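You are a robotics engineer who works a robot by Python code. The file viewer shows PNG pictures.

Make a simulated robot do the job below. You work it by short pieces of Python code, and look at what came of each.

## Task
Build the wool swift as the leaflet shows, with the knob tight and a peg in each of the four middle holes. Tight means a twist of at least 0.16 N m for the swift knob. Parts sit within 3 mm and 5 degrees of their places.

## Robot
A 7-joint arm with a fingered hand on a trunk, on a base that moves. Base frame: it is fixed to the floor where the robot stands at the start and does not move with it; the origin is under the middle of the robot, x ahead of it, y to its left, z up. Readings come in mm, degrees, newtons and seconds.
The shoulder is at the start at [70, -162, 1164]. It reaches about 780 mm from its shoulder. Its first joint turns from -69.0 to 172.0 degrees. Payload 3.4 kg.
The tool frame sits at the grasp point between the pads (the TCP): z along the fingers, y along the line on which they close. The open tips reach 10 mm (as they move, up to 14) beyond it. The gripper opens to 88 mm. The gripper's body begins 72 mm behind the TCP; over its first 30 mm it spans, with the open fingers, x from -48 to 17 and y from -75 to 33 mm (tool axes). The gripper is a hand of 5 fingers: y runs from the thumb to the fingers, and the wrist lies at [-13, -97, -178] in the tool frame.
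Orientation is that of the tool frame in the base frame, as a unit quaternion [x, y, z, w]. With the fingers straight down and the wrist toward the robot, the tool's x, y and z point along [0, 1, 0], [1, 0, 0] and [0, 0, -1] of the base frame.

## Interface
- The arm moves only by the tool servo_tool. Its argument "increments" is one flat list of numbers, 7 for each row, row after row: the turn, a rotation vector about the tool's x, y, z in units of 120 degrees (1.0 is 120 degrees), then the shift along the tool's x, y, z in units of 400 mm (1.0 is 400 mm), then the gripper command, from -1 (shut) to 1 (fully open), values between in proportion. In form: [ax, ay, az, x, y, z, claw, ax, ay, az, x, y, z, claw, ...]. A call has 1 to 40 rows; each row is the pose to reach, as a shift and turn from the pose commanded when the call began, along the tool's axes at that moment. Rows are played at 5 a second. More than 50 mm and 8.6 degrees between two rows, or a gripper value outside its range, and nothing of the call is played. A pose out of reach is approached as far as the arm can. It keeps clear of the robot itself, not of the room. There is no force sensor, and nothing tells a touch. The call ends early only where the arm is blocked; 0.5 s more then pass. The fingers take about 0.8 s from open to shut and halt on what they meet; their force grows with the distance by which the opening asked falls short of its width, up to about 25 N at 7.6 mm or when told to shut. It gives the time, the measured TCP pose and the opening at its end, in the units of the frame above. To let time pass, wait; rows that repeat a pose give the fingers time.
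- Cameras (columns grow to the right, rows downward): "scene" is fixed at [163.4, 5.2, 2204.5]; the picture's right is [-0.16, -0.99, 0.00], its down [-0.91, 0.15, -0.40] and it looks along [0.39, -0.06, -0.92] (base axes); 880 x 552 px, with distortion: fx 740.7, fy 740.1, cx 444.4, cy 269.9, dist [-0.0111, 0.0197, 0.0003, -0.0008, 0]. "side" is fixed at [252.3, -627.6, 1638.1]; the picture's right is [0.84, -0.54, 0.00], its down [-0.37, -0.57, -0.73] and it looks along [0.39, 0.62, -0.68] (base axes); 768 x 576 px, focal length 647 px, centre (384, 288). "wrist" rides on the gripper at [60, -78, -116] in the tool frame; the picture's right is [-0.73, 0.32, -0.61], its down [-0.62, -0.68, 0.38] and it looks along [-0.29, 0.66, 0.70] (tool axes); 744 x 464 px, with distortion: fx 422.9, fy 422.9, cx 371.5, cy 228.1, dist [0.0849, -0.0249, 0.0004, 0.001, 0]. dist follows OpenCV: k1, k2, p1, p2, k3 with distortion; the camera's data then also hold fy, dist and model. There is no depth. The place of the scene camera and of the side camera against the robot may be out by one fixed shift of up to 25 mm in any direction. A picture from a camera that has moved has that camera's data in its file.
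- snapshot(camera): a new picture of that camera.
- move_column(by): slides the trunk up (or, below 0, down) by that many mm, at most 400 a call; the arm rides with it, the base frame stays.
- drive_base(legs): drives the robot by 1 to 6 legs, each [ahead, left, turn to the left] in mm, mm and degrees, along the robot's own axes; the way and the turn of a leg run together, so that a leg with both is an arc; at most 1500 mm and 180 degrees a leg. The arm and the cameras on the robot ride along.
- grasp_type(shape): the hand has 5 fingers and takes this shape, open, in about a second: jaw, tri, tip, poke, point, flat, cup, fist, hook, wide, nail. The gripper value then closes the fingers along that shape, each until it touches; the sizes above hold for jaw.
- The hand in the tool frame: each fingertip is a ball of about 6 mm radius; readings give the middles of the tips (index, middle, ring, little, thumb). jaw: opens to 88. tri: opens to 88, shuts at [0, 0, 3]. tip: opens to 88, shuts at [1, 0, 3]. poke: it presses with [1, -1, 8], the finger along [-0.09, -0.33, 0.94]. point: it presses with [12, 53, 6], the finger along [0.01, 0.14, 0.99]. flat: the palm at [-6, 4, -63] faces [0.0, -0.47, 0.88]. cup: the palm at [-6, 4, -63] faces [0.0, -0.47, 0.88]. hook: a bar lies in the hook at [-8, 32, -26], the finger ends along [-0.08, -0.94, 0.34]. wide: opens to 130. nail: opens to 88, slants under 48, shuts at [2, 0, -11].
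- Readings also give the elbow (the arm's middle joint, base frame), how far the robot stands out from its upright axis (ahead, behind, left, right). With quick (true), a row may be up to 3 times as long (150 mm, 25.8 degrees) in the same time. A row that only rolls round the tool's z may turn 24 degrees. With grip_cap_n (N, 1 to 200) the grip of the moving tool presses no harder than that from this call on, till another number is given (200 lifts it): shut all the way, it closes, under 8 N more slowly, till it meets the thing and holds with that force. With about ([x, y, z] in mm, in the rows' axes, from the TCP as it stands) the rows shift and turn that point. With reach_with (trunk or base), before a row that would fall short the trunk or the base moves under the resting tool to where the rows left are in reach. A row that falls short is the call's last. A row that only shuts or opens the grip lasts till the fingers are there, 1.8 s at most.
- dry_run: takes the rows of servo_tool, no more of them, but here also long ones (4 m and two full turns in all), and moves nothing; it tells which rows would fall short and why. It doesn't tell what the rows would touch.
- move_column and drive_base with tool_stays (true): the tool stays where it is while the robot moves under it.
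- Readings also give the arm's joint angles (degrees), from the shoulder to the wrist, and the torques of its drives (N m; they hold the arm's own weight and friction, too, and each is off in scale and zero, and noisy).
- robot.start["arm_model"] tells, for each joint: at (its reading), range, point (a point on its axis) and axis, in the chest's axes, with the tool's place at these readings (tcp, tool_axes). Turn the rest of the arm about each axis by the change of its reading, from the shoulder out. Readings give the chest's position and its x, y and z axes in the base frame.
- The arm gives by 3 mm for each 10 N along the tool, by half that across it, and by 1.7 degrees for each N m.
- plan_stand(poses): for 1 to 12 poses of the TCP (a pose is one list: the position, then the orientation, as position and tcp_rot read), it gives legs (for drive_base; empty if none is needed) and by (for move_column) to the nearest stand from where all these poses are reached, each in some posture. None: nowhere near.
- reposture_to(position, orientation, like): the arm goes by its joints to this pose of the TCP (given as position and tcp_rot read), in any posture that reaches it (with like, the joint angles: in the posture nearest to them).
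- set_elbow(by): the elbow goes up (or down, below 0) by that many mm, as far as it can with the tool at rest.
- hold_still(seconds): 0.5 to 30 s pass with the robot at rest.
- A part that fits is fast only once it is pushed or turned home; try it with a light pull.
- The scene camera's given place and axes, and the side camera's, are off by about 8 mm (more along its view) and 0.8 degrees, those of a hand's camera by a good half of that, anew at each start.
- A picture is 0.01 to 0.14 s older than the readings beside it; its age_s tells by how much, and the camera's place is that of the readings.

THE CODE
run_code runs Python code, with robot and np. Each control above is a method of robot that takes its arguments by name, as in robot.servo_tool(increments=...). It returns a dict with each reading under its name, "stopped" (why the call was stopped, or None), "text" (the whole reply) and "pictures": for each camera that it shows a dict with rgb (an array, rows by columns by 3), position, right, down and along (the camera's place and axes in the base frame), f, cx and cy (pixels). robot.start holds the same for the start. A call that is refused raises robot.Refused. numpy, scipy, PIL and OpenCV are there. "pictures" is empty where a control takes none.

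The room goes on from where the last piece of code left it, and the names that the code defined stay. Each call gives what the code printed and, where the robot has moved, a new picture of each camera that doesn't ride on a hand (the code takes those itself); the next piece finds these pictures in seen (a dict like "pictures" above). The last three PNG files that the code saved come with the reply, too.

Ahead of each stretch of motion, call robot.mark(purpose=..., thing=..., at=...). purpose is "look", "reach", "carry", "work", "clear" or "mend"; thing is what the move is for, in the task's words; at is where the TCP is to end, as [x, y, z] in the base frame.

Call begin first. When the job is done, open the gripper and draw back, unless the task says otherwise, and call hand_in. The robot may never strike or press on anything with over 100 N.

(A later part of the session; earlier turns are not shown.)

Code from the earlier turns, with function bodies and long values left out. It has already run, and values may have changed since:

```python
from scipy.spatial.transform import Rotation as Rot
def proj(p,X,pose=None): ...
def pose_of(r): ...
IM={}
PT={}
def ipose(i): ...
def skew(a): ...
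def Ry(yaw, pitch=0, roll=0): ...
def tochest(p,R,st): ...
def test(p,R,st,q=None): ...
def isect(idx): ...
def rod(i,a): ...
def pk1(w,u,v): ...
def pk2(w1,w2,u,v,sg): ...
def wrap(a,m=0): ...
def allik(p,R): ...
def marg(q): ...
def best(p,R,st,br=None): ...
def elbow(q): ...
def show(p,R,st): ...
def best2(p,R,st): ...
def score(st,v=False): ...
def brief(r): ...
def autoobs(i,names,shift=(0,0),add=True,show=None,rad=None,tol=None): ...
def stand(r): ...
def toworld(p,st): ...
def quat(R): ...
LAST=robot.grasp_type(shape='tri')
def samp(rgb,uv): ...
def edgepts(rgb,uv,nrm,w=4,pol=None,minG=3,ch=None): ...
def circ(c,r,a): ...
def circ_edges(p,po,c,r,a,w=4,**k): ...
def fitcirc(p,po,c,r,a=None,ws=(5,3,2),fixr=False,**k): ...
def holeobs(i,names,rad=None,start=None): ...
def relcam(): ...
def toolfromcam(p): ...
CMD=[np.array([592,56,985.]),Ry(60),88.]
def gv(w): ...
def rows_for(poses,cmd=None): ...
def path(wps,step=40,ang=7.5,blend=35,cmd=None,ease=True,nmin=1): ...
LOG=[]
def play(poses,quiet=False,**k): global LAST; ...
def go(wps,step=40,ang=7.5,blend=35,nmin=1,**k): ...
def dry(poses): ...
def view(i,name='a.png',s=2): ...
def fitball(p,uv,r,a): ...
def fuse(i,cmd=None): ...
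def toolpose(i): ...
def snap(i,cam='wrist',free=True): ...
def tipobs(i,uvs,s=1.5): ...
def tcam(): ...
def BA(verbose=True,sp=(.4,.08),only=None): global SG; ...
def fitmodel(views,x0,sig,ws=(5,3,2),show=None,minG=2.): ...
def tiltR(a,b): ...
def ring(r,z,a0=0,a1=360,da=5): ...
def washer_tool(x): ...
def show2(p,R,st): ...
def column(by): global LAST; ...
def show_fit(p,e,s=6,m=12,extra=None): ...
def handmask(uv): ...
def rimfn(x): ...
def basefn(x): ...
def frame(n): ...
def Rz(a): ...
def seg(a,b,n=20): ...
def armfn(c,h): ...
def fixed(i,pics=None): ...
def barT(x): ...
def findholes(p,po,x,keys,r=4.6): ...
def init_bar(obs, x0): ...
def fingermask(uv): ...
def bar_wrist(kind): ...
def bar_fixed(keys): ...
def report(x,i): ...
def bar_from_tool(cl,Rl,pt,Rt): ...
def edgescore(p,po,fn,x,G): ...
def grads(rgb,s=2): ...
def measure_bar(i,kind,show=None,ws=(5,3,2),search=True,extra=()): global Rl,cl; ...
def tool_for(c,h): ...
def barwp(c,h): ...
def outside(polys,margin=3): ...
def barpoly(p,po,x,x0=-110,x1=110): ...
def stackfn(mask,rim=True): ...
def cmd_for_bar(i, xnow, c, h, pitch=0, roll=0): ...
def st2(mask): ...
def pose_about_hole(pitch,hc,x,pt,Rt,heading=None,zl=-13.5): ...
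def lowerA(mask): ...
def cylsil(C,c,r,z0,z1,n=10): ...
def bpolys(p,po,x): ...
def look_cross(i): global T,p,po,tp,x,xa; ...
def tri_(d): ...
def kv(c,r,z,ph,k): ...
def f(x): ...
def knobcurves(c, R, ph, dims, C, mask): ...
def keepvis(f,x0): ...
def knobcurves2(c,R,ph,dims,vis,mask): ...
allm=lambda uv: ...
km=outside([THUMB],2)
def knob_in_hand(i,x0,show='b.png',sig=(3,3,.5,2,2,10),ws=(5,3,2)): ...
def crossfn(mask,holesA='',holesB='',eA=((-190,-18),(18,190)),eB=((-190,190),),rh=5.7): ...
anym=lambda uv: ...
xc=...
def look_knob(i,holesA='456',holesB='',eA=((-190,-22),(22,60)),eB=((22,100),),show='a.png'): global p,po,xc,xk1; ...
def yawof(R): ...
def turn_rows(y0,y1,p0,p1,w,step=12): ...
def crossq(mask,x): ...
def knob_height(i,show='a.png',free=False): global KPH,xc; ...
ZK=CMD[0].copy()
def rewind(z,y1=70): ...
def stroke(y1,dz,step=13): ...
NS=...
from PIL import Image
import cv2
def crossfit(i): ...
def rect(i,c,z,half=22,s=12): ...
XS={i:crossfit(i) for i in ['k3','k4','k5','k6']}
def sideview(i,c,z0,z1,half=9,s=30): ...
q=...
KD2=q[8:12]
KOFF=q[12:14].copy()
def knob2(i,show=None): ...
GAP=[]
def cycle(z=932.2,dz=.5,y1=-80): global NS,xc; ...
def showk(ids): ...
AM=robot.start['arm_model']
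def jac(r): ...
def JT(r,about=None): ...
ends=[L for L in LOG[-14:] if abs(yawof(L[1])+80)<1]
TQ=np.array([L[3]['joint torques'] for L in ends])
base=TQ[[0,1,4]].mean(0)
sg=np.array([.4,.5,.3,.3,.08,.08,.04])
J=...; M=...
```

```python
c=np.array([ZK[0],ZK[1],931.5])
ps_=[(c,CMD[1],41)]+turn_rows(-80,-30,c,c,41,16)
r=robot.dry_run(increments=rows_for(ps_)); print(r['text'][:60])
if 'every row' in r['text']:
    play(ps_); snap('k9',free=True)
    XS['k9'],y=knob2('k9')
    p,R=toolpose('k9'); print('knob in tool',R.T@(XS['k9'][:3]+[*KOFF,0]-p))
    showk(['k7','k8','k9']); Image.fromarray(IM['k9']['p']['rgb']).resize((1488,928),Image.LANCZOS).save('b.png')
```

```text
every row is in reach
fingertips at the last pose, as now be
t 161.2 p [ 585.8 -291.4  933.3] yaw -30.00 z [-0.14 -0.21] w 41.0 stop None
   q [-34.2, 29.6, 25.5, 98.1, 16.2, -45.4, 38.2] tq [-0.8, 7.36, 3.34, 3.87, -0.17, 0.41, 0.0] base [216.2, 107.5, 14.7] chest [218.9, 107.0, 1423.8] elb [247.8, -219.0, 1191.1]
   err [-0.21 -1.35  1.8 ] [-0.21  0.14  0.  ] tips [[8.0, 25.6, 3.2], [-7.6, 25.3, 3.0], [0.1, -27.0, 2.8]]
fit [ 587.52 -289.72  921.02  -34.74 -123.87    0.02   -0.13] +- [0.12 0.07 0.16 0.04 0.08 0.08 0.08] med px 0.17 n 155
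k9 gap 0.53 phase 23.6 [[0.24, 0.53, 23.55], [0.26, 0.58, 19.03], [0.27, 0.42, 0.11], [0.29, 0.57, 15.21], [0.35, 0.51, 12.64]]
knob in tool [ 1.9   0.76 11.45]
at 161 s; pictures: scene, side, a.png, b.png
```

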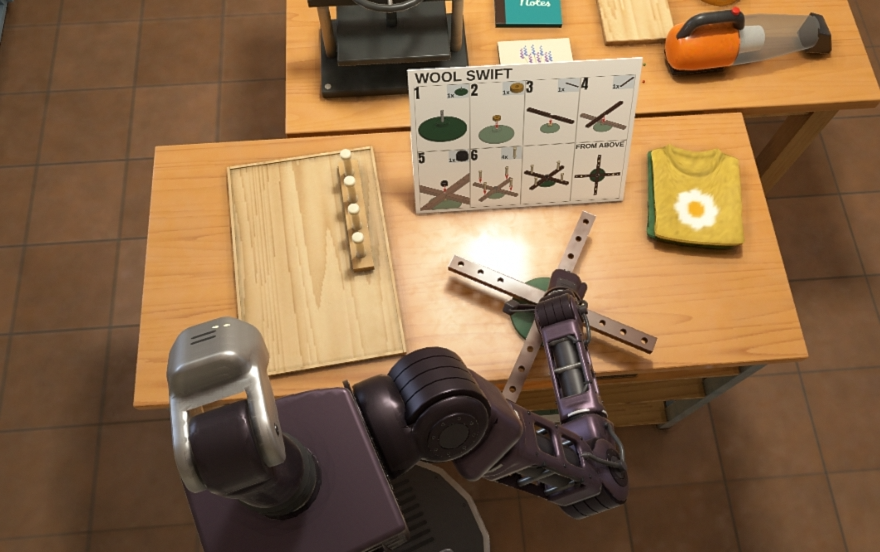

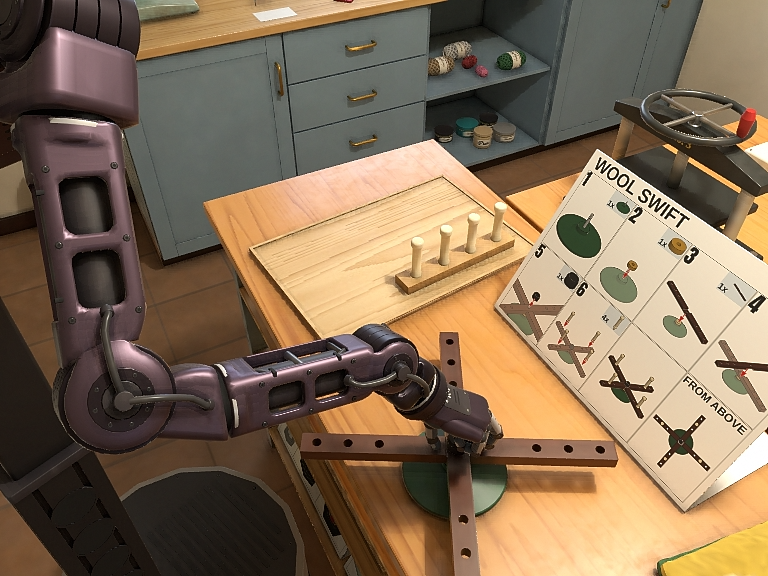

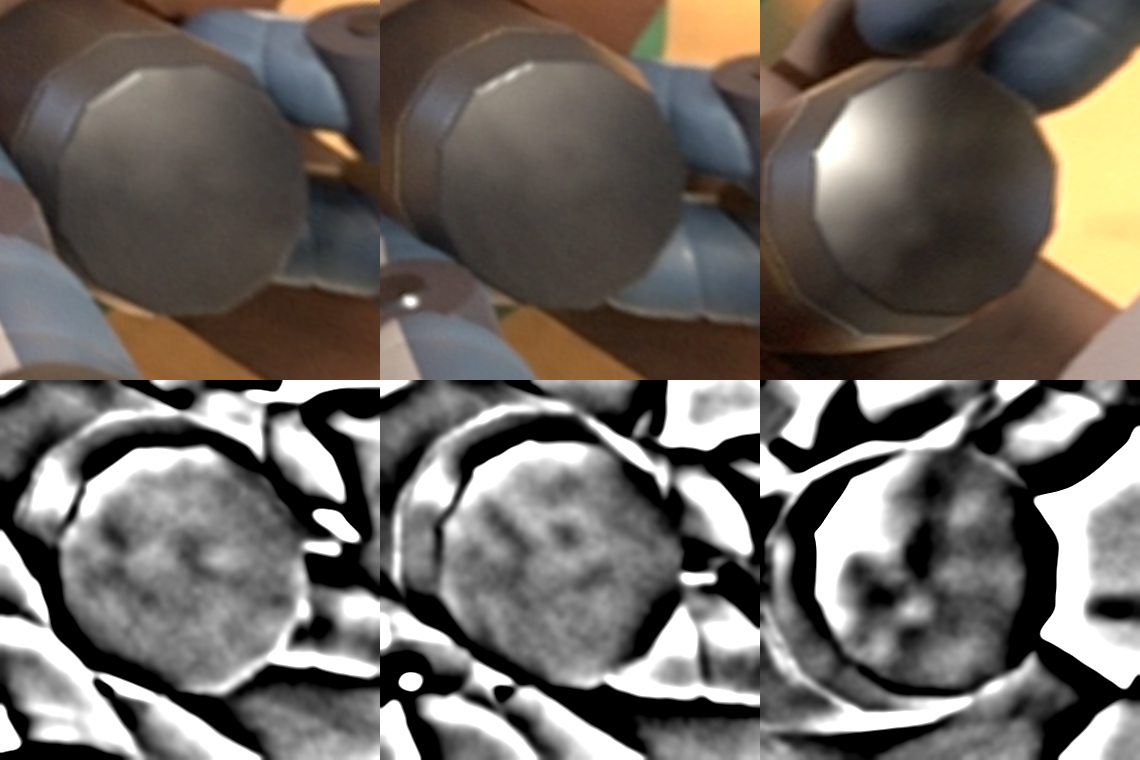

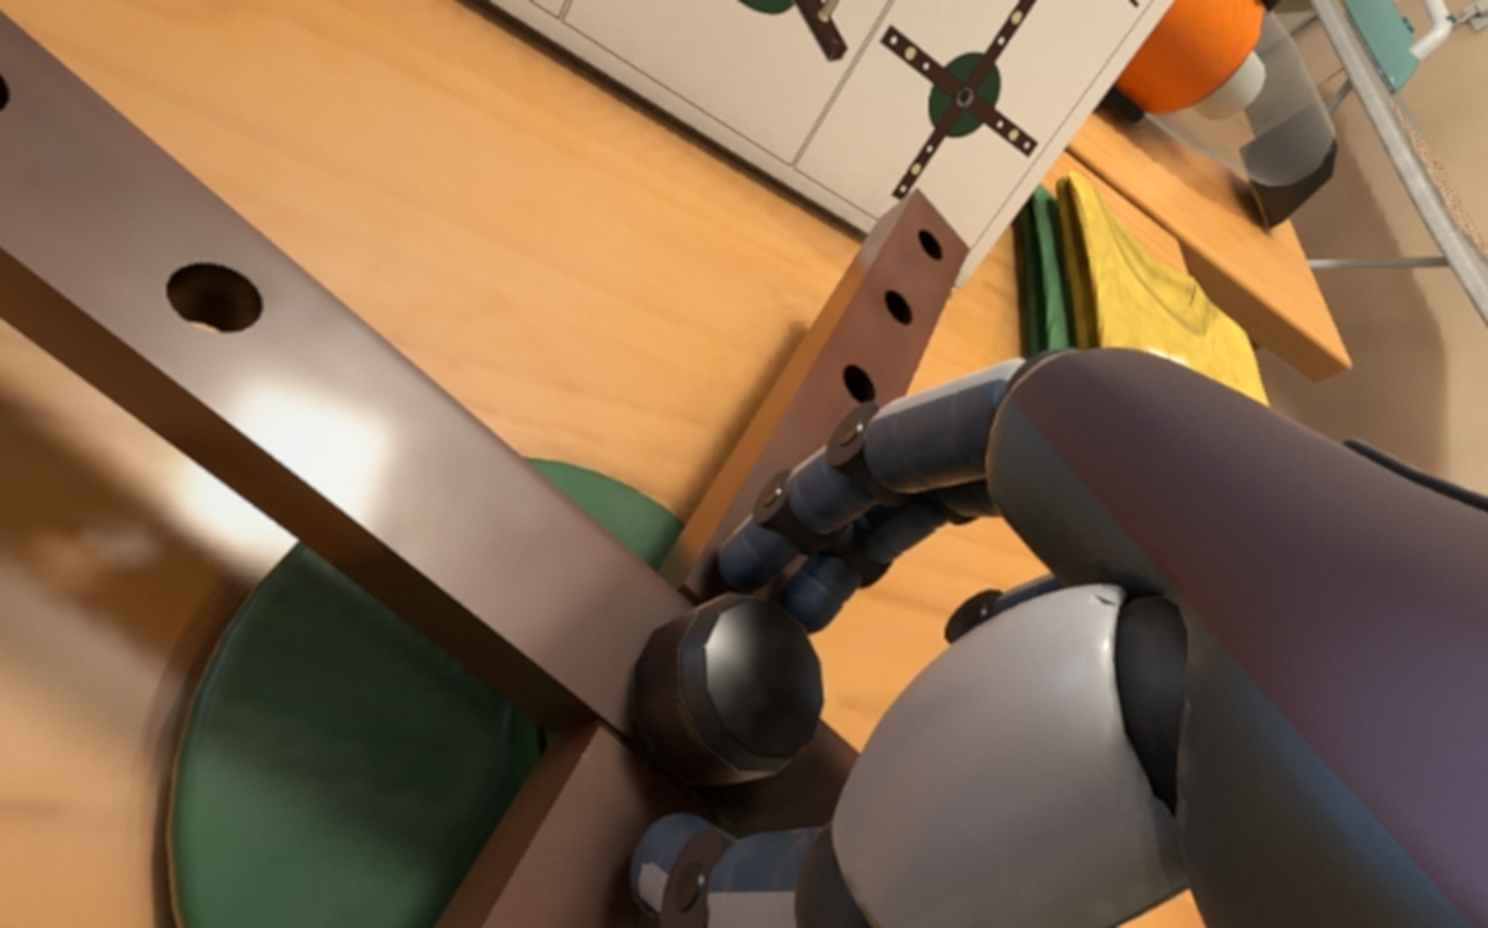

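```python
Rk=CMD[1]; c=CMD[0]+Rk@np.array([2.4,0.7,0])+[0,0,-.3]
ps_=[(c,Rk,38),(c,Rk,0)]
play(ps_,grip_cap_n=24); T0=LAST
def tstep(y1,cc=None):
    global NS
    c0=CMD[0].copy(); play(turn_rows(yawof(CMD[1]),y1,c0,c0 if cc is None else cc,0,8))
    NS+=1; i='k%d'%NS; snap(i,free=False); XS[i],y=knob2(i); p,R=toolpose(i); print('knob in tool',R.T@(XS[i][:3]+[*KOFF,0]-p))
NS=9
tstep(-50); showk(['k8','k9','k10'])
```

```text
t 162.9 p [ 587.9 -289.3  932.9] yaw -30.16 z [-0.1  -0.06] w 21.6 stop None
   q [-33.7, 29.4, 25.3, 98.1, 15.8, -45.8, 38.3] tq [-0.27, 7.46, 3.67, 3.71, -0.2, 0.49, -0.02] base [216.2, 107.5, 14.7] chest [219.1, 107.1, 1423.8] elb [250.0, -220.5, 1190.8]
   err [ 0.09 -0.98  1.7 ] [-0.06  0.1  -0.16] tips [[6.0, 17.2, 2.9], [-8.1, 17.3, 3.4], [0.1, -17.0, 2.1]]
t 164.3 p [ 588.5 -288.6  933.6] yaw -49.87 z [-0.04  0.11] w 17.9 stop None
   q [-25.3, 19.9, 29.4, 99.9, 1.3, -59.4, 49.7] tq [0.3, 7.51, 4.11, 4.19, -0.79, 0.15, 0.16] base [216.2, 107.6, 14.7] chest [219.3, 107.4, 1423.8] elb [263.1, -168.7, 1152.4]
   err [ 0.69 -0.28  2.4 ] [0.11 0.04 0.13] tips [[9.6, 15.4, 3.2], [-8.1, 17.3, 3.4], [-5.0, -16.1, 2.1]]
fit [ 587.18 -290.32  922.45  -34.88 -124.13   -0.01   -0.08] +- [0.09 0.07 0.15 0.04 0.08 0.1  0.09] med px 0.15 n 151
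k10 gap 0.36 phase 11.7 [[0.24, 0.36, 11.65], [0.24, 0.43, 9.84], [0.25, 0.44, 9.07], [0.29, 0.53, 11.13], [0.34, 0.26, 22.39]]
knob in tool [-1.96  0.44 11.24]
at 164 s; pictures: scene, side, a.png
```

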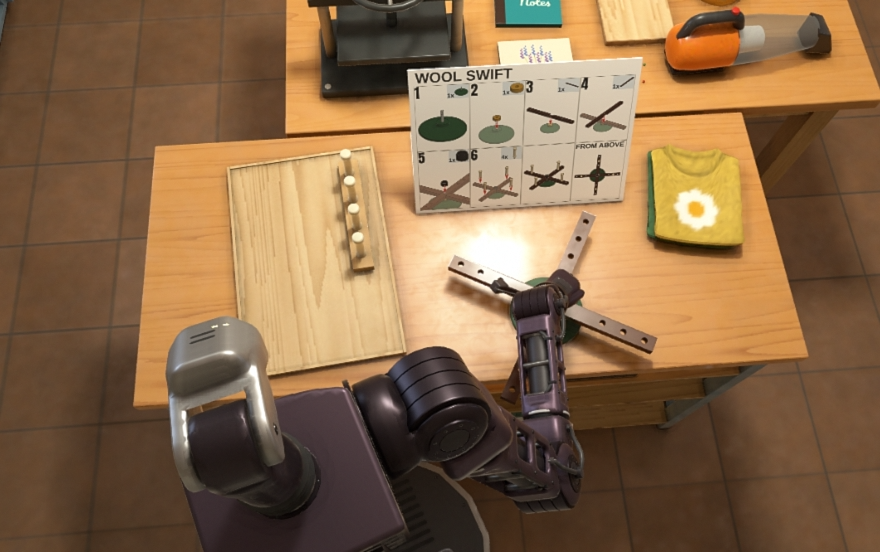

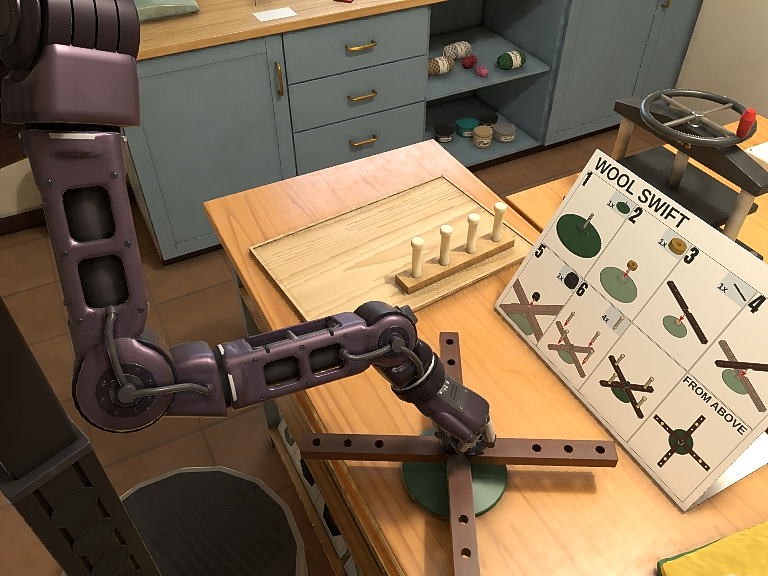

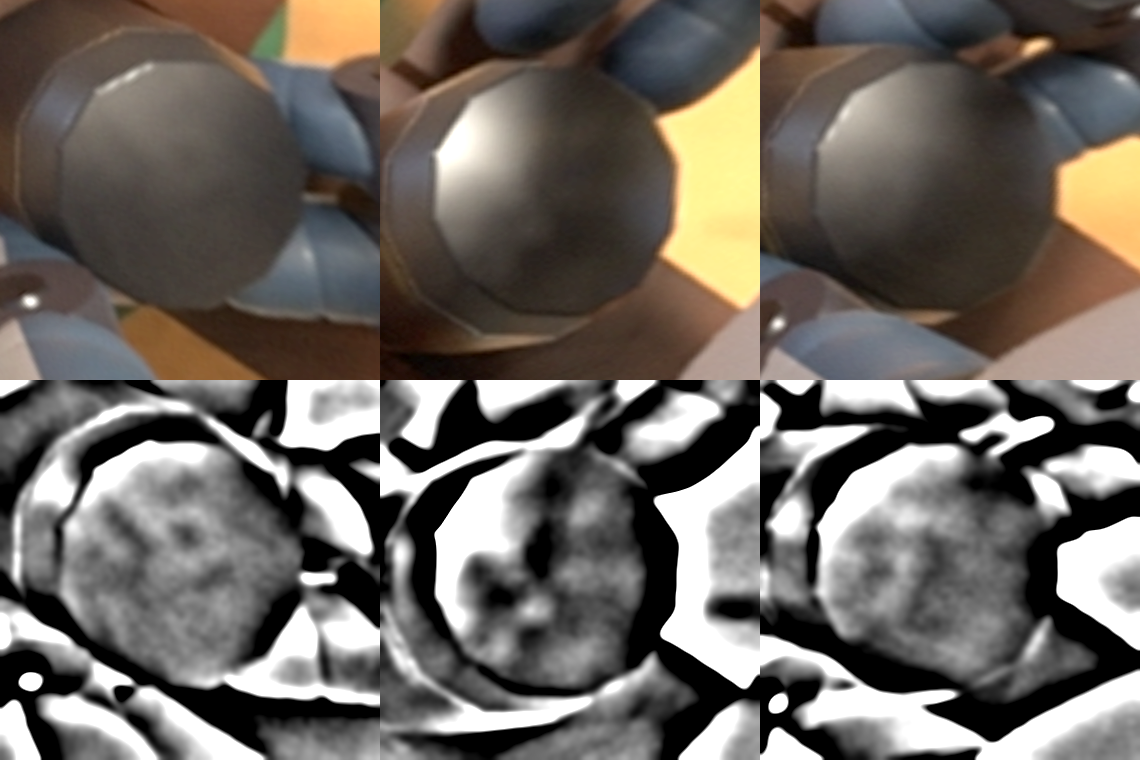

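```python
tstep(-65); showk(['k9','k10','k11'])
print(LAST['joint torques'])
```

```text
t 165.3 p [ 589.  -287.9  933.3] yaw -64.23 z [0.22 0.05] w 17.3 stop None
   q [-18.9, 14.7, 31.6, 99.3, -8.6, -67.8, 57.9] tq [0.43, 6.69, 3.64, 3.8, -1.07, -0.3, 0.41] base [216.3, 107.5, 14.7] chest [219.8, 107.1, 1424.8] elb [282.0, -138.2, 1136.3]
   err [1.19 0.42 2.1 ] [ 0.05 -0.22  0.77] tips [[8.3, 13.1, 2.2], [-8.1, 17.3, 3.4], [-8.6, -15.8, 1.4]]
fit [ 586.96 -289.75  922.1   -34.84 -124.03    0.07   -0.11] +- [0.06 0.05 0.09 0.03 0.04 0.03 0.05] med px 0.12 n 155
k11 gap 0.64 phase 6.8 [[0.32, 0.64, 6.75], [0.34, 0.7, 22.99], [0.34, 0.79, 16.36], [0.36, 0.83, 13.32], [0.37, 0.64, 3.22]]
knob in tool [-2.51  0.62 11.34]
[0.43, 6.69, 3.64, 3.8, -1.07, -0.3, 0.41]
at 165 s; pictures: scene, side, a.png
```

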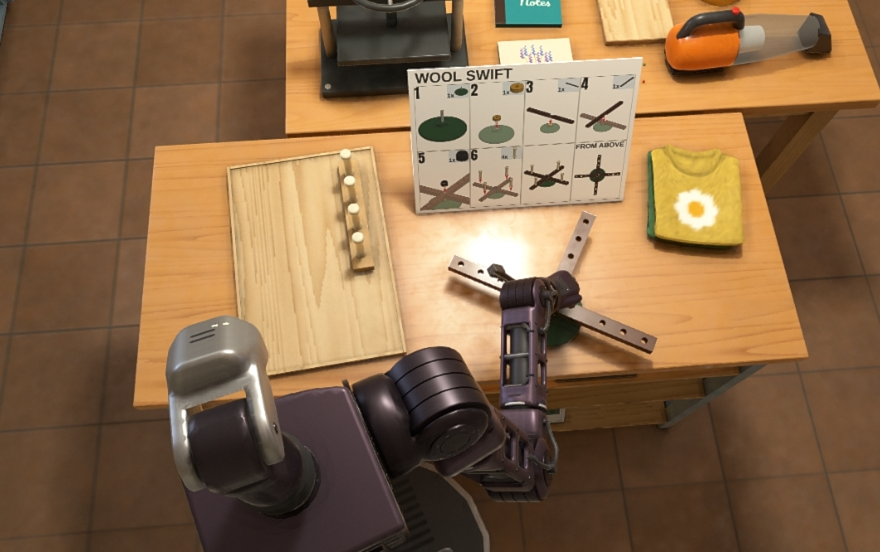

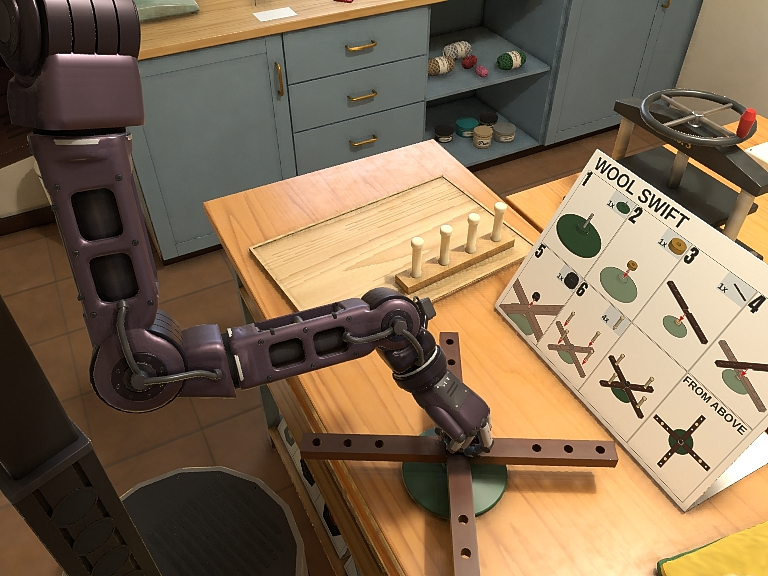

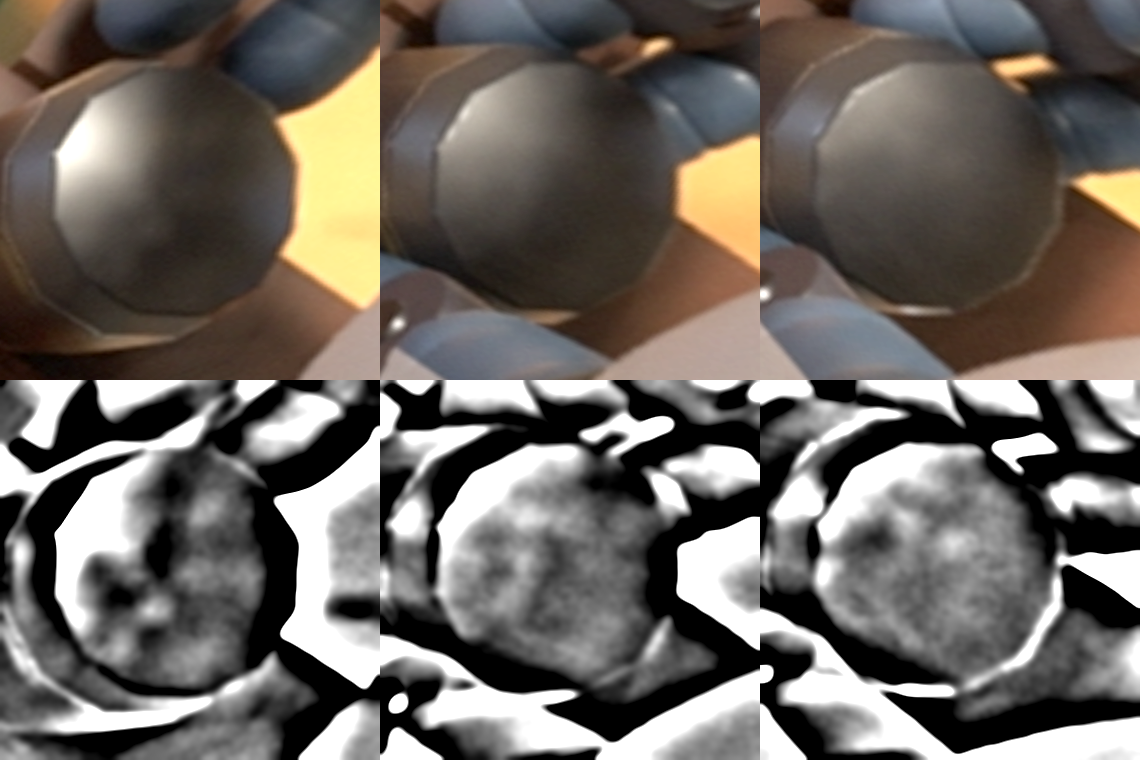

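```python
Image.fromarray(IM['w35']['p']['rgb']).resize((1488,928),Image.LANCZOS).save('a.png')
s=seen['side']['rgb']; sc=seen['scene']['rgb']
a=cv2.resize(s[280:400,530:650],None,fx=7,fy=7,interpolation=cv2.INTER_CUBIC)
b=cv2.resize(s[190:310,390:510],None,fx=7,fy=7,interpolation=cv2.INTER_CUBIC)
Image.fromarray(np.hstack([a,b])).save('b.png')
print({k:v for k,v in PT.items()})
for i in IM:
    if i[0] in 'wk':
        p=IM[i]['p'];po=ipose(i)
        for nm,X in(('P4',[756.8,39.9,930.]),('leaf6',[850,-230,930.])):
            X=np.array([X]); Y=(X-po[0])@po[1]; uv=proj(p,X,po)[0]
            if Y[0,2]>20 and abs(Y[0,0]/Y[0,2])<1 and 0<uv[0]<744 and 0<uv[1]<464: print(i,nm,uv.round(),np.linalg.norm(Y).round())
```

```text
{'A0': array([779.82, 116.44, 876.93]), 'A1': array([960.18, 117.22, 885.86]), 'A2': array([919.77, 117.4 , 885.85]), 'A3': array([879.79, 116.96, 885.87]), 'A4': array([679.8 , 116.2 , 885.86]), 'A5': array([639.77, 116.04, 885.87]), 'A6': array([599.79, 115.84, 885.87]), 'B0': array([779.1 , 226.13, 885.87]), 'B1': array([958.68, 235.47, 885.86]), 'B2': array([918.95, 233.26, 885.87]), 'B3': array([878.95, 231.19, 885.86]), 'B4': array([679.15, 221.17, 885.86]), 'B5': array([639.22, 219.11, 885.87]), 'B6': array([599.23, 217.02, 885.86]), 'H': array([ 585.44, -290.74,  893.07]), 'L1': array([ 982.88,  -92.71, 1124.65]), 'L2': array([834.92, -77.77, 863.16]), 'L3': array([ 794.42, -496.52,  863.16]), 'P1': array([936.26,  40.7 , 958.44]), 'P2': array([876.41,  40.56, 958.44]), 'P3': array([816.38,  40.15, 958.44]), 'P4': array([756.53,  39.84, 958.44]), 'S': array([ 585.44, -290.79,  934.38]), 'T1': array([537.76, 484.9 , 859.49]), 'T2': array([1083.15,  432.73,  859.49]), 'W': array([591.37,  55.17, 877.72]), 'Y1': array([550.64, 283.89, 871.07]), 'Y3':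 array([999.73, 285.6 , 871.06]), 'R1': array([725.87,  19.89, 884.93]), 'R2': array([725.72,  59.5 , 884.92])}
w0 P4 [441. 100.] 661.0
w0 leaf6 [556. 182.] 836.0
w1 P4 [368. 161.] 756.0
w1 leaf6 [477. 222.] 913.0
w2 P4 [431. 364.] 685.0
w2 leaf6 [550. 445.] 883.0
w3 P4 [528. 405.] 308.0
w4 P4 [683. 387.] 270.0
w5 P4 [740. 383.] 265.0
w6 P4 [644. 390.] 276.0
w7 leaf6 [572. 271.] 402.0
w8 leaf6 [604. 263.] 390.0
w9 leaf6 [625. 255.] 385.0
w10 leaf6 [669. 242.] 376.0
w16 leaf6 [583. 247.] 377.0
w17 leaf6 [610. 246.] 370.0
w18 leaf6 [619. 238.] 366.0
w19 leaf6 [642. 227.] 360.0
w20 leaf6 [610. 241.] 368.0
w21 leaf6 [602. 245.] 369.0
w22 leaf6 [624. 237.] 365.0
w35 P4 [317. 149.] 142.0
w35 leaf6 [598. 131.] 392.0
w36 P4 [380. 100.] 122.0
w36 leaf6 [645. 110.] 385.0
w37 P4 [302. 175.] 149.0
w37 leaf6 [586. 142.] 394.0
w38 P4 [605. 225.] 494.0
w39 P4 [630. 217.] 487.0
w40 P4 [636. 213.] 485.0
w41 P4 [640. 213.] 484.0
w42 P4 [638. 213.] 484.0
w43 leaf6 [464.  32.] 365.0
w44 P4 [527.  42.] 470.0
w44 leaf6 [662. 348.] 386.0
at 165 s; pictures: a.png, b.png
```

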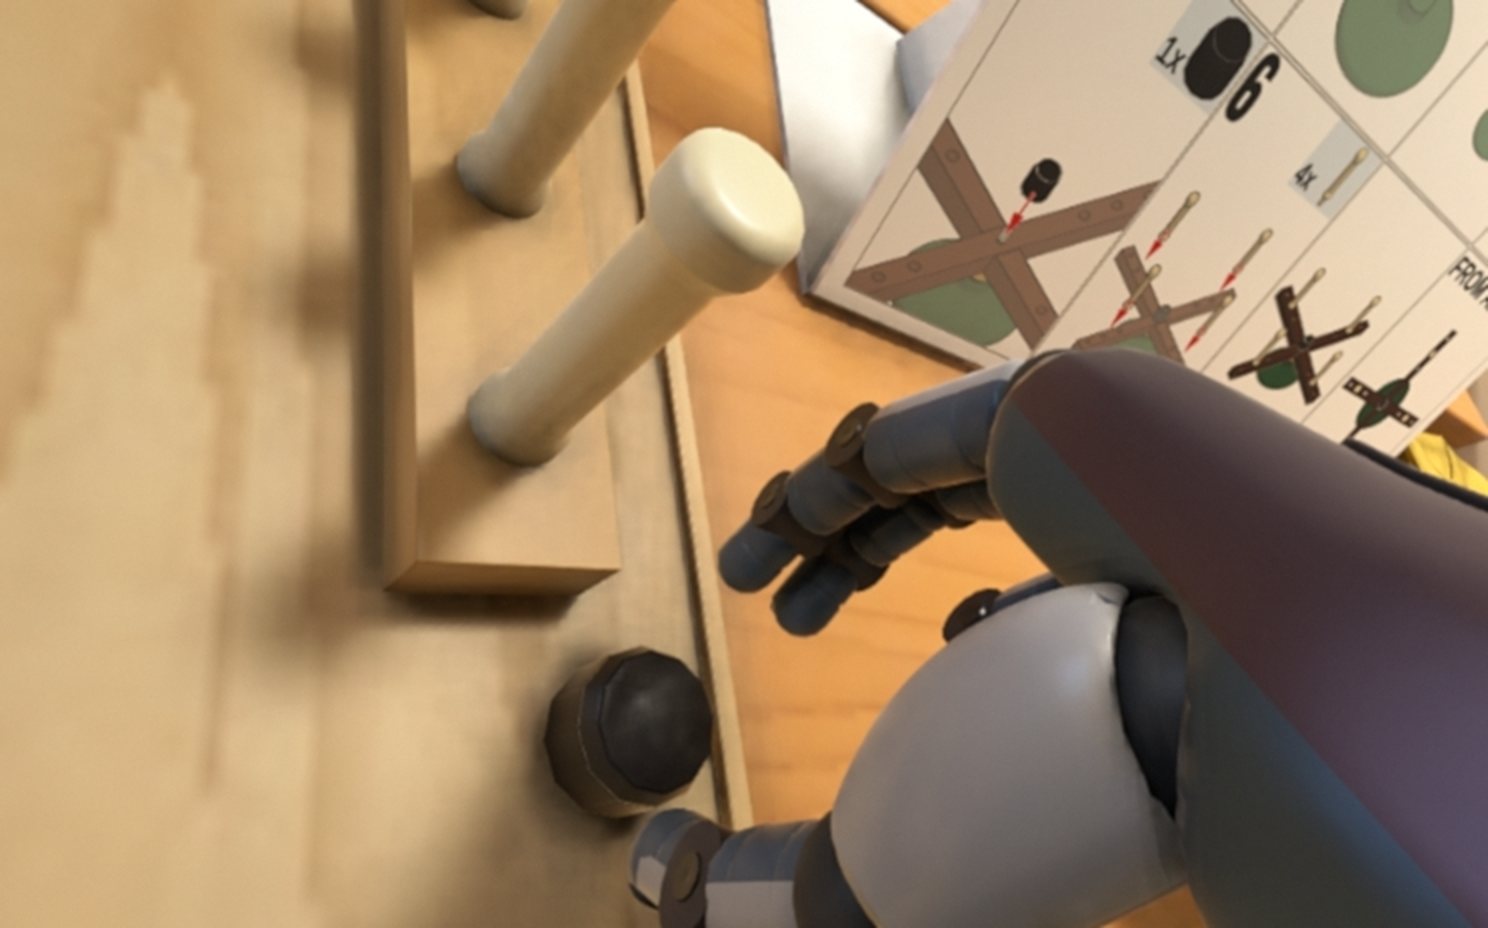

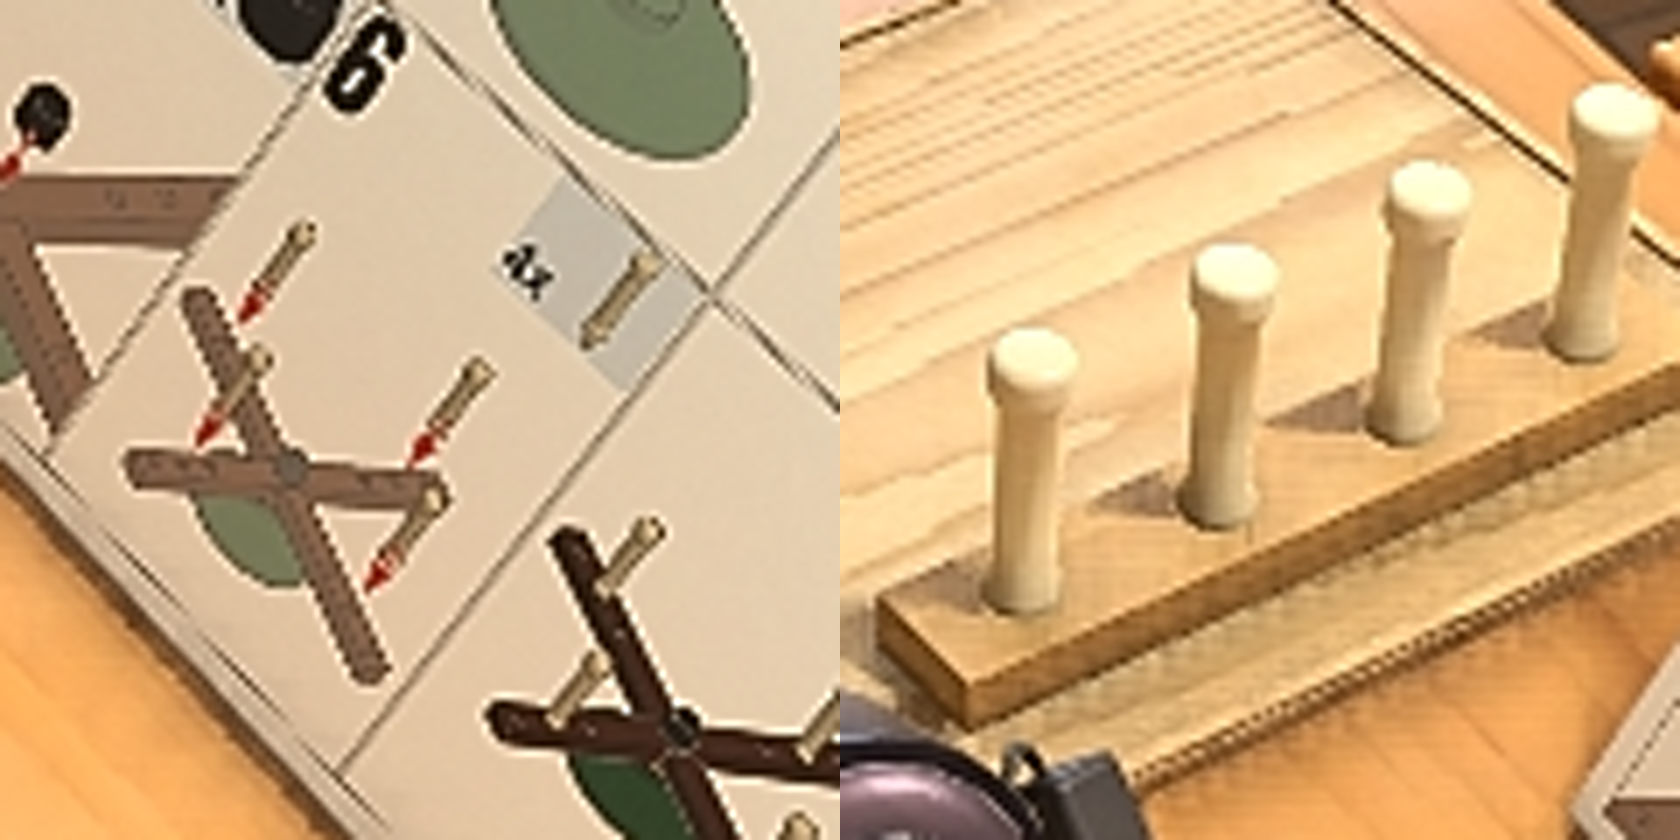

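```python
print(stand(LAST))
```

```text
(219.8, 107.1, np.float64(14.761643653958863), 1424.8)
at 165 s; pictures: none, as the robot has not moved
```

```python
xc=XS['k11'].copy(); C0=np.array([586.3,-290.8]); hA,hB=-34.85,-124.05
HOLE={'H55':hB+180,'H-35':hA,'H145':hA+180,'H236':hB}
HP={k:np.r_[C0+140*np.array([np.cos(np.radians(a)),np.sin(np.radians(a))]),921.8] for k,a in HOLE.items()}
print(HP)
st0=stand(LAST); ys=range(-90,91,15); print('      ',list(ys))
for zc in (1450,1424.8,1390,1350):
    st=(st0[0],st0[1],st0[2],zc); print('chest',zc)
    for k in ('P4','P3','P2','P1'):
        print('%5s'%k,[int(min(best2(np.r_[PT[k][:2],z],Ry(y),st)[1] for z in(930,990))) for y in ys])
    for k in HP:
        print('%5s'%k,[int(min(best2(np.r_[HP[k][:2],z],Ry(y),st)[1] for z in(963,1020))) for y in ys])
```

```text
{'H55': array([ 664.69, -174.8 ,  921.8 ]), 'H-35': array([ 701.19, -370.8 ,  921.8 ]), 'H145': array([ 471.41, -210.8 ,  921.8 ]), 'H236': array([ 507.91, -406.8 ,  921.8 ])}
       [-90, -75, -60, -45, -30, -15, 0, 15, 30, 45, 60, 75, 90]
chest 1450
   P4 [2, 5, 7, 10, 15, 20, 28, 38, 39, 39, 39, 36, 22]
   P3 [-99, -99, 12, 17, 22, 27, 37, 40, 39, 30, 15, -99, -99]
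   P2 [-99, -99, -99, -99, -99, 3, 10, 3, -99, -99, -99, -99, -99]
   P1 [-99, -99, -99, -99, -99, -99, -99, -99, -99, -99, -99, -99, -99]
  H55 [2, 3, 7, 12, 17, 26, 34, 37, 38, 34, 29, 25, 21]
 H-35 [22, 18, 24, 30, 37, 39, 33, 18, -99, -99, -99, -99, -99]
 H145 [-6, 0, 9, 11, 13, 11, 6, 3, 2, 3, 6, 11, 11]
 H236 [5, 14, 5, -1, -4, -3, -2, 0, 7, 14, -99, -99, -99]
chest 1424.8
   P4 [0, 2, 5, 8, 13, 18, 26, 37, 39, 39, 39, 39, 33]
   P3 [-99, -99, 11, 16, 20, 26, 34, 39, 39, 39, 28, 5, -99]
   P2 [-99, -99, -99, -99, 13, 23, 26, 23, 13, -99, -99, -99, -99]
   P1 [-99, -99, -99, -99, -99, -99, -99, -99, -99, -99, -99, -99, -99]
  H55 [0, 0, 4, 10, 14, 24, 30, 35, 33, 33, 27, 23, 19]
 H-35 [18, 15, 21, 27, 32, 35, 34, 29, 5, -99, -99, -99, -99]
 H145 [-9, -5, 3, 6, 8, 6, 0, -5, -8, -9, -9, -8, 6]
 H236 [3, -8, -9, -9, -9, -8, -7, -5, -2, 4, 9, -99, -99]
chest 1390
   P4 [-2, 0, 2, 5, 10, 17, 23, 33, 37, 39, 39, 39, 36]
   P3 [-99, 3, 8, 13, 17, 23, 32, 39, 40, 39, 40, 27, -99]
   P2 [-99, -99, -99, 17, 24, 31, 38, 36, 30, 17, -99, -99, -99]
   P1 [-99, -99, -99, -99, -99, -99, -99, -99, -99, -99, -99, -99, -99]
  H55 [-5, -3, 0, 7, 12, 21, 25, 27, 30, 27, 26, 19, 16]
 H-35 [14, 11, 18, 25, 28, 30, 31, 29, 23, -99, -99, -99, -99]
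 H145 [-10, -8, -99, 0, 2, -5, -12, -14, -15, -16, -15, -15, -13]
 H236 [-12, -14, -15, -16, -15, -14, -13, -11, -9, -6, -3, 1, -3]
chest 1350
   P4 [-4, -2, 0, 2, 7, 14, 22, 31, 35, 34, 35, 36, 37]
   P3 [-3, 0, 5, 10, 16, 22, 28, 37, 40, 39, 39, 39, 24]
   P2 [-99, -99, 10, 17, 22, 27, 35, 40, 40, 32, 15, -99, -99]
   P1 [-99, -99, -99, -99, -99, 5, 11, 3, -99, -99, -99, -99, -99]
  H55 [-10, -8, -4, 2, 8, 13, 14, 11, 14, 26, 20, 15, 13]
 H-35 [8, 8, 8, 14, 16, 29, 29, 20, 19, 15, -99, -99, -99]
 H145 [-99, -99, -99, -99, -99, -99, -20, -22, -23, -24, -23, -22, -20]
 H236 [-19, -21, -23, -23, -23, -21, -20, -18, -15, -13, -10, -8, -5]
at 165 s; pictures: none, as the robot has not moved
```

```python
import time
t0=time.time()
ys=[-45,-25,-10,0,10,25,45,65]
def bm(p,zs,st,ys=ys):
    v=[min(best2(np.r_[p[:2],z],Ry(y),st)[1] for z in zs) for y in ys]; k=int(np.argmax(v)); return v[k],ys[k]
res=[]
for y in (107,170,230,290):
  for dx in (0,):
    x=219.8+(y-107)*0.08+dx
    for h in (-25,-10,2,14.7):
      for zc in (1300,1350,1390,1425):
        st=(x,y,h,zc)
        a=bm(PT['P1'],(930,975),st,[-10,0,10]); b=bm(HP['H145'],(963,),st); c_=bm(HP['H236'],(963,),st); d=bm(HP['H-35'],(963,1000),st)
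        res.append((min(a[0],b[0],c_[0],d[0]),st,a,b,c_,d))
  if time.time()-t0>200: break
res.sort(key=lambda r:-r[0])
for r in res[:12]: print(np.round(r[0]),np.round(r[1]),[(int(u[0]),u[1]) for u in r[2:]])
print(time.time()-t0)
```

```text
6.0 [ 220.  107.   15. 1350.] [(11, 0), (5, -25), (6, 65), (29, 10)]
1.0 [ 225.  170.    2. 1300.] [(2, 0), (1, -45), (10, 45), (25, -10)]
-1.0 [ 225.  170.   15. 1350.] [(20, -10), (0, -45), (4, 45), (29, 0)]
-9.0 [ 234.  290.    2. 1300.] [(10, -10), (-9, 65), (22, -25), (15, -45)]
-10.0 [ 230.  230.   15. 1350.] [(23, -10), (-9, 65), (9, 0), (28, -25)]
-12.0 [ 234.  290.   15. 1300.] [(34, -10), (-12, 65), (2, -25), (16, -45)]
-13.0 [ 230.  230.    2. 1300.] [(12, -10), (-12, 65), (20, 10), (25, -25)]
-17.0 [ 220.  107.   15. 1300.] [(29, 0), (-17, -10), (-8, 65), (16, 25)]
-18.0 [ 230.  230.   15. 1300.] [(37, -10), (-18, 65), (1, 10), (23, -45)]
-18.0 [ 225.  170.   15. 1300.] [(35, -10), (-18, -45), (0, 45), (22, 10)]
-99 [ 220.  107.  -25. 1300.] [(-99, -10), (25, 65), (28, -10), (40, 0)]
-99 [ 220.  107.  -25. 1350.] [(-99, -10), (30, 45), (33, 0), (39, -25)]
6.111802816390991
at 165 s; pictures: none, as the robot has not moved
```

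```python
ys=range(-60,61,15); print('      ',list(ys))
for h,zc in ((14.7,1325),(14.7,1340),(-10,1325),(-10,1340),(-20,1325),(-20,1340),(-30,1325)):
    st=(st0[0],st0[1],h,zc); print('heading',h,'chest',zc)
    for k in ('P4','P3','P2','P1'):
        print('%5s'%k,[int(min(best2(np.r_[PT[k][:2],z],Ry(y),st)[1] for z in(932,1030))) for y in ys])
    for k in HP:
        print('%5s'%k,[int(min(best2(np.r_[HP[k][:2],z],Ry(y),st)[1] for z in(966,1030))) for y in ys])
```

```text
[-60, -45, -30, -15, 0, 15, 30, 45, 60]
heading 14.7 chest 1325
   P4 [-3, 0, 4, 11, 19, 27, 32, 31, 31]
   P3 [0, 6, 12, 17, 25, 33, 37, 36, 37]
   P2 [5, 12, 17, 23, 31, 37, 39, 39, 26]
   P1 [-99, -99, 6, 20, 23, 19, 2, -99, -99]
  H55 [-8, -1, 6, 14, 17, 19, 22, 20, 18]
 H-35 [11, 15, -8, -9, -8, -6, 12, 12, -99]
 H145 [-99, -99, -99, -99, -99, -30, -31, -31, -30]
 H236 [-29, -29, -29, -28, -26, -23, -21, -19, -16]
heading 14.7 chest 1340
   P4 [-3, 0, 5, 12, 19, 28, 32, 31, 32]
   P3 [1, 7, 13, 18, 26, 34, 37, 37, 38]
   P2 [6, 13, 18, 24, 32, 39, 40, 35, 21]
   P1 [-99, -99, -99, 13, 17, 12, -99, -99, -99]
  H55 [-6, 0, 5, 15, 15, 22, 14, 24, 19]
 H-35 [13, 15, -7, -7, -7, -5, 15, 13, -99]
 H145 [-99, -99, -99, -99, -25, -26, -27, -28, -27]
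 H236 [-26, -27, -26, -25, -23, -21, -19, -16, -13]
heading -10 chest 1325
   P4 [3, 9, 16, 20, 26, 32, 38, 39, 39]
   P3 [5, 13, 18, 24, 31, 35, 35, 33, 20]
   P2 [-99, -99, -99, -99, 10, 4, -99, -99, -99]
   P1 [-99, -99, -99, -99, -99, -99, -99, -99, -99]
  H55 [0, 6, 15, 22, 27, 29, 29, 30, 33]
 H-35 [21, 27, 28, 28, 29, 29, 31, 7, -99]
 H145 [-99, -99, -99, -99, -99, 3, 8, 13, 16]
 H236 [11, 18, 20, 26, 26, 18, 15, 12, 8]
heading -10 chest 1340
   P4 [3, 9, 16, 20, 26, 32, 39, 39, 39]
   P3 [-99, 13, 18, 24, 31, 34, 34, 31, 13]
   P2 [-99, -99, -99, -99, -99, -99, -99, -99, -99]
   P1 [-99, -99, -99, -99, -99, -99, -99, -99, -99]
  H55 [1, 7, 15, 23, 28, 30, 31, 30, 33]
 H-35 [22, 29, 29, 29, 30, 30, 28, -99, -99]
 H145 [-99, -99, -99, -99, 0, 4, 9, 15, 15]
 H236 [9, 19, 25, 17, 17, 18, 19, 13, 9]
heading -20 chest 1325
   P4 [2, 8, 14, 20, 26, 30, 31, 30, 27]
   P3 [-99, -99, 6, 12, 17, 19, 18, 9, -99]
   P2 [-99, -99, -99, -99, -99, -99, -99, -99, -99]
   P1 [-99, -99, -99, -99, -99, -99, -99, -99, -99]
  H55 [5, 11, 17, 25, 33, 38, 39, 39, 37]
 H-35 [22, 29, 37, 40, 39, 35, 16, -99, -99]
 H145 [-99, -99, -99, -99, 1, 6, 11, 16, 18]
 H236 [15, 16, 20, 24, 23, 21, 18, 18, 15]
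heading -20 chest 1340
   P4 [2, 8, 13, 20, 26, 29, 30, 29, 26]
   P3 [-99, -99, 3, 11, 15, 17, 16, -99, -99]
   P2 [-99, -99, -99, -99, -99, -99, -99, -99, -99]
   P1 [-99, -99, -99, -99, -99, -99, -99, -99, -99]
  H55 [5, 11, 17, 26, 34, 39, 39, 40, 37]
 H-35 [22, 30, 37, 40, 39, 31, 10, -99, -99]
 H145 [-99, -99, -99, -99, 3, 7, 12, 18, 20]
 H236 [16, 17, 21, 24, 23, 23, 19, 19, 16]
heading -30 chest 1325
   P4 [-15, -1, 5, 10, 14, 16, 17, 15, 9]
   P3 [-99, -99, -99, -99, -3, -4, -99, -99, -99]
   P2 [-99, -99, -99, -99, -99, -99, -99, -99, -99]
   P1 [-99, -99, -99, -99, -99, -99, -99, -99, -99]
  H55 [10, 16, 21, 27, 35, 39, 39, 39, 35]
 H-35 [24, 31, 37, 39, 33, 17, -99, -99, -99]
 H145 [-11, -4, 1, 2, 6, 10, 15, 21, 27]
 H236 [19, 26, 24, 25, 26, 26, 28, 24, 13]
at 165 s; pictures: none, as the robot has not moved
```

```python
ys=range(-60,76,15); print('      ',list(ys))
for dx,h,zc in ((0,2,1424.8),(0,-5,1424.8),(0,-12,1424.8),(-60,5,1424.8),(-60,-3,1424.8),(-100,14.7,1424.8),(0,20,1350),(0,17,1345)):
    st=(st0[0]+dx,st0[1],h,zc); print('dx',dx,'heading',h,'chest',zc)
    for k in ('P4','P3','P2','P1'):
        print('%5s'%k,[int(min(best2(np.r_[PT[k][:2],z],Ry(y),st)[1] for z in(932,1000))) for y in ys])
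    for k in HP:
        print('%5s'%k,[int(min(best2(np.r_[HP[k][:2],z],Ry(y),st)[1] for z in(966,1015))) for y in ys])
```

```text
[-60, -45, -30, -15, 0, 15, 30, 45, 60, 75]
dx 0 heading 2 chest 1424.8
   P4 [6, 10, 15, 20, 27, 37, 40, 39, 39, 30]
   P3 [-99, 16, 22, 27, 35, 38, 32, 22, -99, -99]
   P2 [-99, -99, -99, -99, -99, -99, -99, -99, -99, -99]
   P1 [-99, -99, -99, -99, -99, -99, -99, -99, -99, -99]
  H55 [5, 10, 18, 26, 30, 34, 35, 33, 30, 28]
 H-35 [27, 27, 32, 35, 35, 27, -99, -99, -99, -99]
 H145 [6, 7, 9, 11, 14, 18, 18, 18, 19, 17]
 H236 [19, 24, 23, 19, 20, 26, 23, 21, 14, 3]
dx 0 heading -5 chest 1424.8
   P4 [7, 11, 17, 22, 29, 37, 39, 38, 33, 17]
   P3 [-99, -99, 14, 24, 28, 27, 19, -99, -99, -99]
   P2 [-99, -99, -99, -99, -99, -99, -99, -99, -99, -99]
   P1 [-99, -99, -99, -99, -99, -99, -99, -99, -99, -99]
  H55 [6, 11, 19, 29, 32, 35, 37, 35, 34, 33]
 H-35 [30, 32, 34, 37, 35, 22, -99, -99, -99, -99]
 H145 [4, 8, 9, 11, 14, 18, 23, 27, 27, 23]
 H236 [22, 30, 31, 32, 34, 32, 27, 21, 15, 3]
dx 0 heading -12 chest 1424.8
   P4 [0, 13, 17, 23, 31, 33, 33, 31, 20, -99]
   P3 [-99, -99, -99, -99, 10, 7, -99, -99, -99, -99]
   P2 [-99, -99, -99, -99, -99, -99, -99, -99, -99, -99]
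   P1 [-99, -99, -99, -99, -99, -99, -99, -99, -99, -99]
  H55 [7, 13, 20, 29, 39, 39, 39, 39, 40, 31]
 H-35 [30, 37, 39, 38, 29, 11, -99, -99, -99, -99]
 H145 [5, 6, 11, 13, 16, 19, 24, 29, 26, 23]
 H236 [20, 28, 34, 37, 34, 30, 26, 22, 14, -99]
dx -60 heading 5 chest 1424.8
   P4 [-99, 17, 21, 27, 34, 39, 37, 27, 8, -99]
   P3 [-99, -99, -99, -99, -99, -99, -99, -99, -99, -99]
   P2 [-99, -99, -99, -99, -99, -99, -99, -99, -99, -99]
   P1 [-99, -99, -99, -99, -99, -99, -99, -99, -99, -99]
  H55 [11, 17, 24, 29, 32, 35, 35, 34, 31, 27]
 H-35 [32, 32, 33, 27, 13, -99, -99, -99, -99, -99]
 H145 [2, 4, 14, 16, 19, 23, 24, 22, 25, 23]
 H236 [22, 28, 30, 33, 31, 31, 26, 20, -99, -99]
dx -60 heading -3 chest 1424.8
   P4 [-99, -99, 19, 28, 31, 30, 24, 7, -99, -99]
   P3 [-99, -99, -99, -99, -99, -99, -99, -99, -99, -99]
   P2 [-99, -99, -99, -99, -99, -99, -99, -99, -99, -99]
   P1 [-99, -99, -99, -99, -99, -99, -99, -99, -99, -99]
  H55 [12, 17, 24, 33, 36, 38, 39, 39, 37, 24]
 H-35 [23, 27, 26, 19, -99, -99, -99, -99, -99, -99]
 H145 [4, 5, 13, 17, 20, 24, 29, 30, 28, 23]
 H236 [20, 28, 34, 36, 36, 31, 26, 21, -99, -99]
dx -100 heading 14.7 chest 1424.8
   P4 [-99, 16, 23, 30, 37, 35, 29, 16, -99, -99]
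   P3 [-99, -99, -99, -99, -99, -99, -99, -99, -99, -99]
   P2 [-99, -99, -99, -99, -99, -99, -99, -99, -99, -99]
   P1 [-99, -99, -99, -99, -99, -99, -99, -99, -99, -99]
  H55 [15, 21, 25, 27, 33, 36, 34, 32, 28, 19]
 H-35 [17, 21, 18, 5, -99, -99, -99, -99, -99, -99]
 H145 [1, 7, 17, 19, 23, 22, 22, 20, 20, 18]
 H236 [20, 25, 18, 15, 17, 25, 25, -99, -99, -99]
dx 0 heading 20 chest 1350
   P4 [-2, 0, 5, 12, 20, 30, 29, 31, 31, 31]
   P3 [3, 8, 14, 20, 27, 34, 33, 35, 35, 36]
   P2 [9, 15, 20, 27, 34, 39, 39, 39, 26, -99]
   P1 [-99, -99, 11, 22, 25, 21, 6, -99, -99, -99]
  H55 [-4, 2, 8, 8, 10, -10, -10, -9, 14, 15]
 H-35 [12, -8, -9, -10, -9, -7, 22, 15, -99, -99]
 H145 [-99, -99, -99, -16, -18, -20, -21, -22, -23, -23]
 H236 [-22, -22, -20, -18, -16, -14, -12, -10, -8, -6]
dx 0 heading 17 chest 1345
   P4 [-1, 1, 6, 13, 21, 30, 31, 32, 33, 32]
   P3 [3, 8, 14, 20, 27, 37, 36, 36, 37, 40]
   P2 [9, 15, 20, 27, 33, 39, 39, 37, 23, -99]
   P1 [-99, -99, -99, 17, 21, 16, -99, -99, -99, -99]
  H55 [-4, 2, 9, 12, 12, 7, 11, 10, 15, 11]
 H-35 [13, 13, -7, -8, -7, -5, 21, 15, -99, -99]
 H145 [-99, -99, -99, -99, -20, -22, -23, -24, -24, -23]
 H236 [-23, -23, -22, -21, -19, -17, -15, -12, -10, -7]
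at 165 s; pictures: none, as the robot has not moved
```

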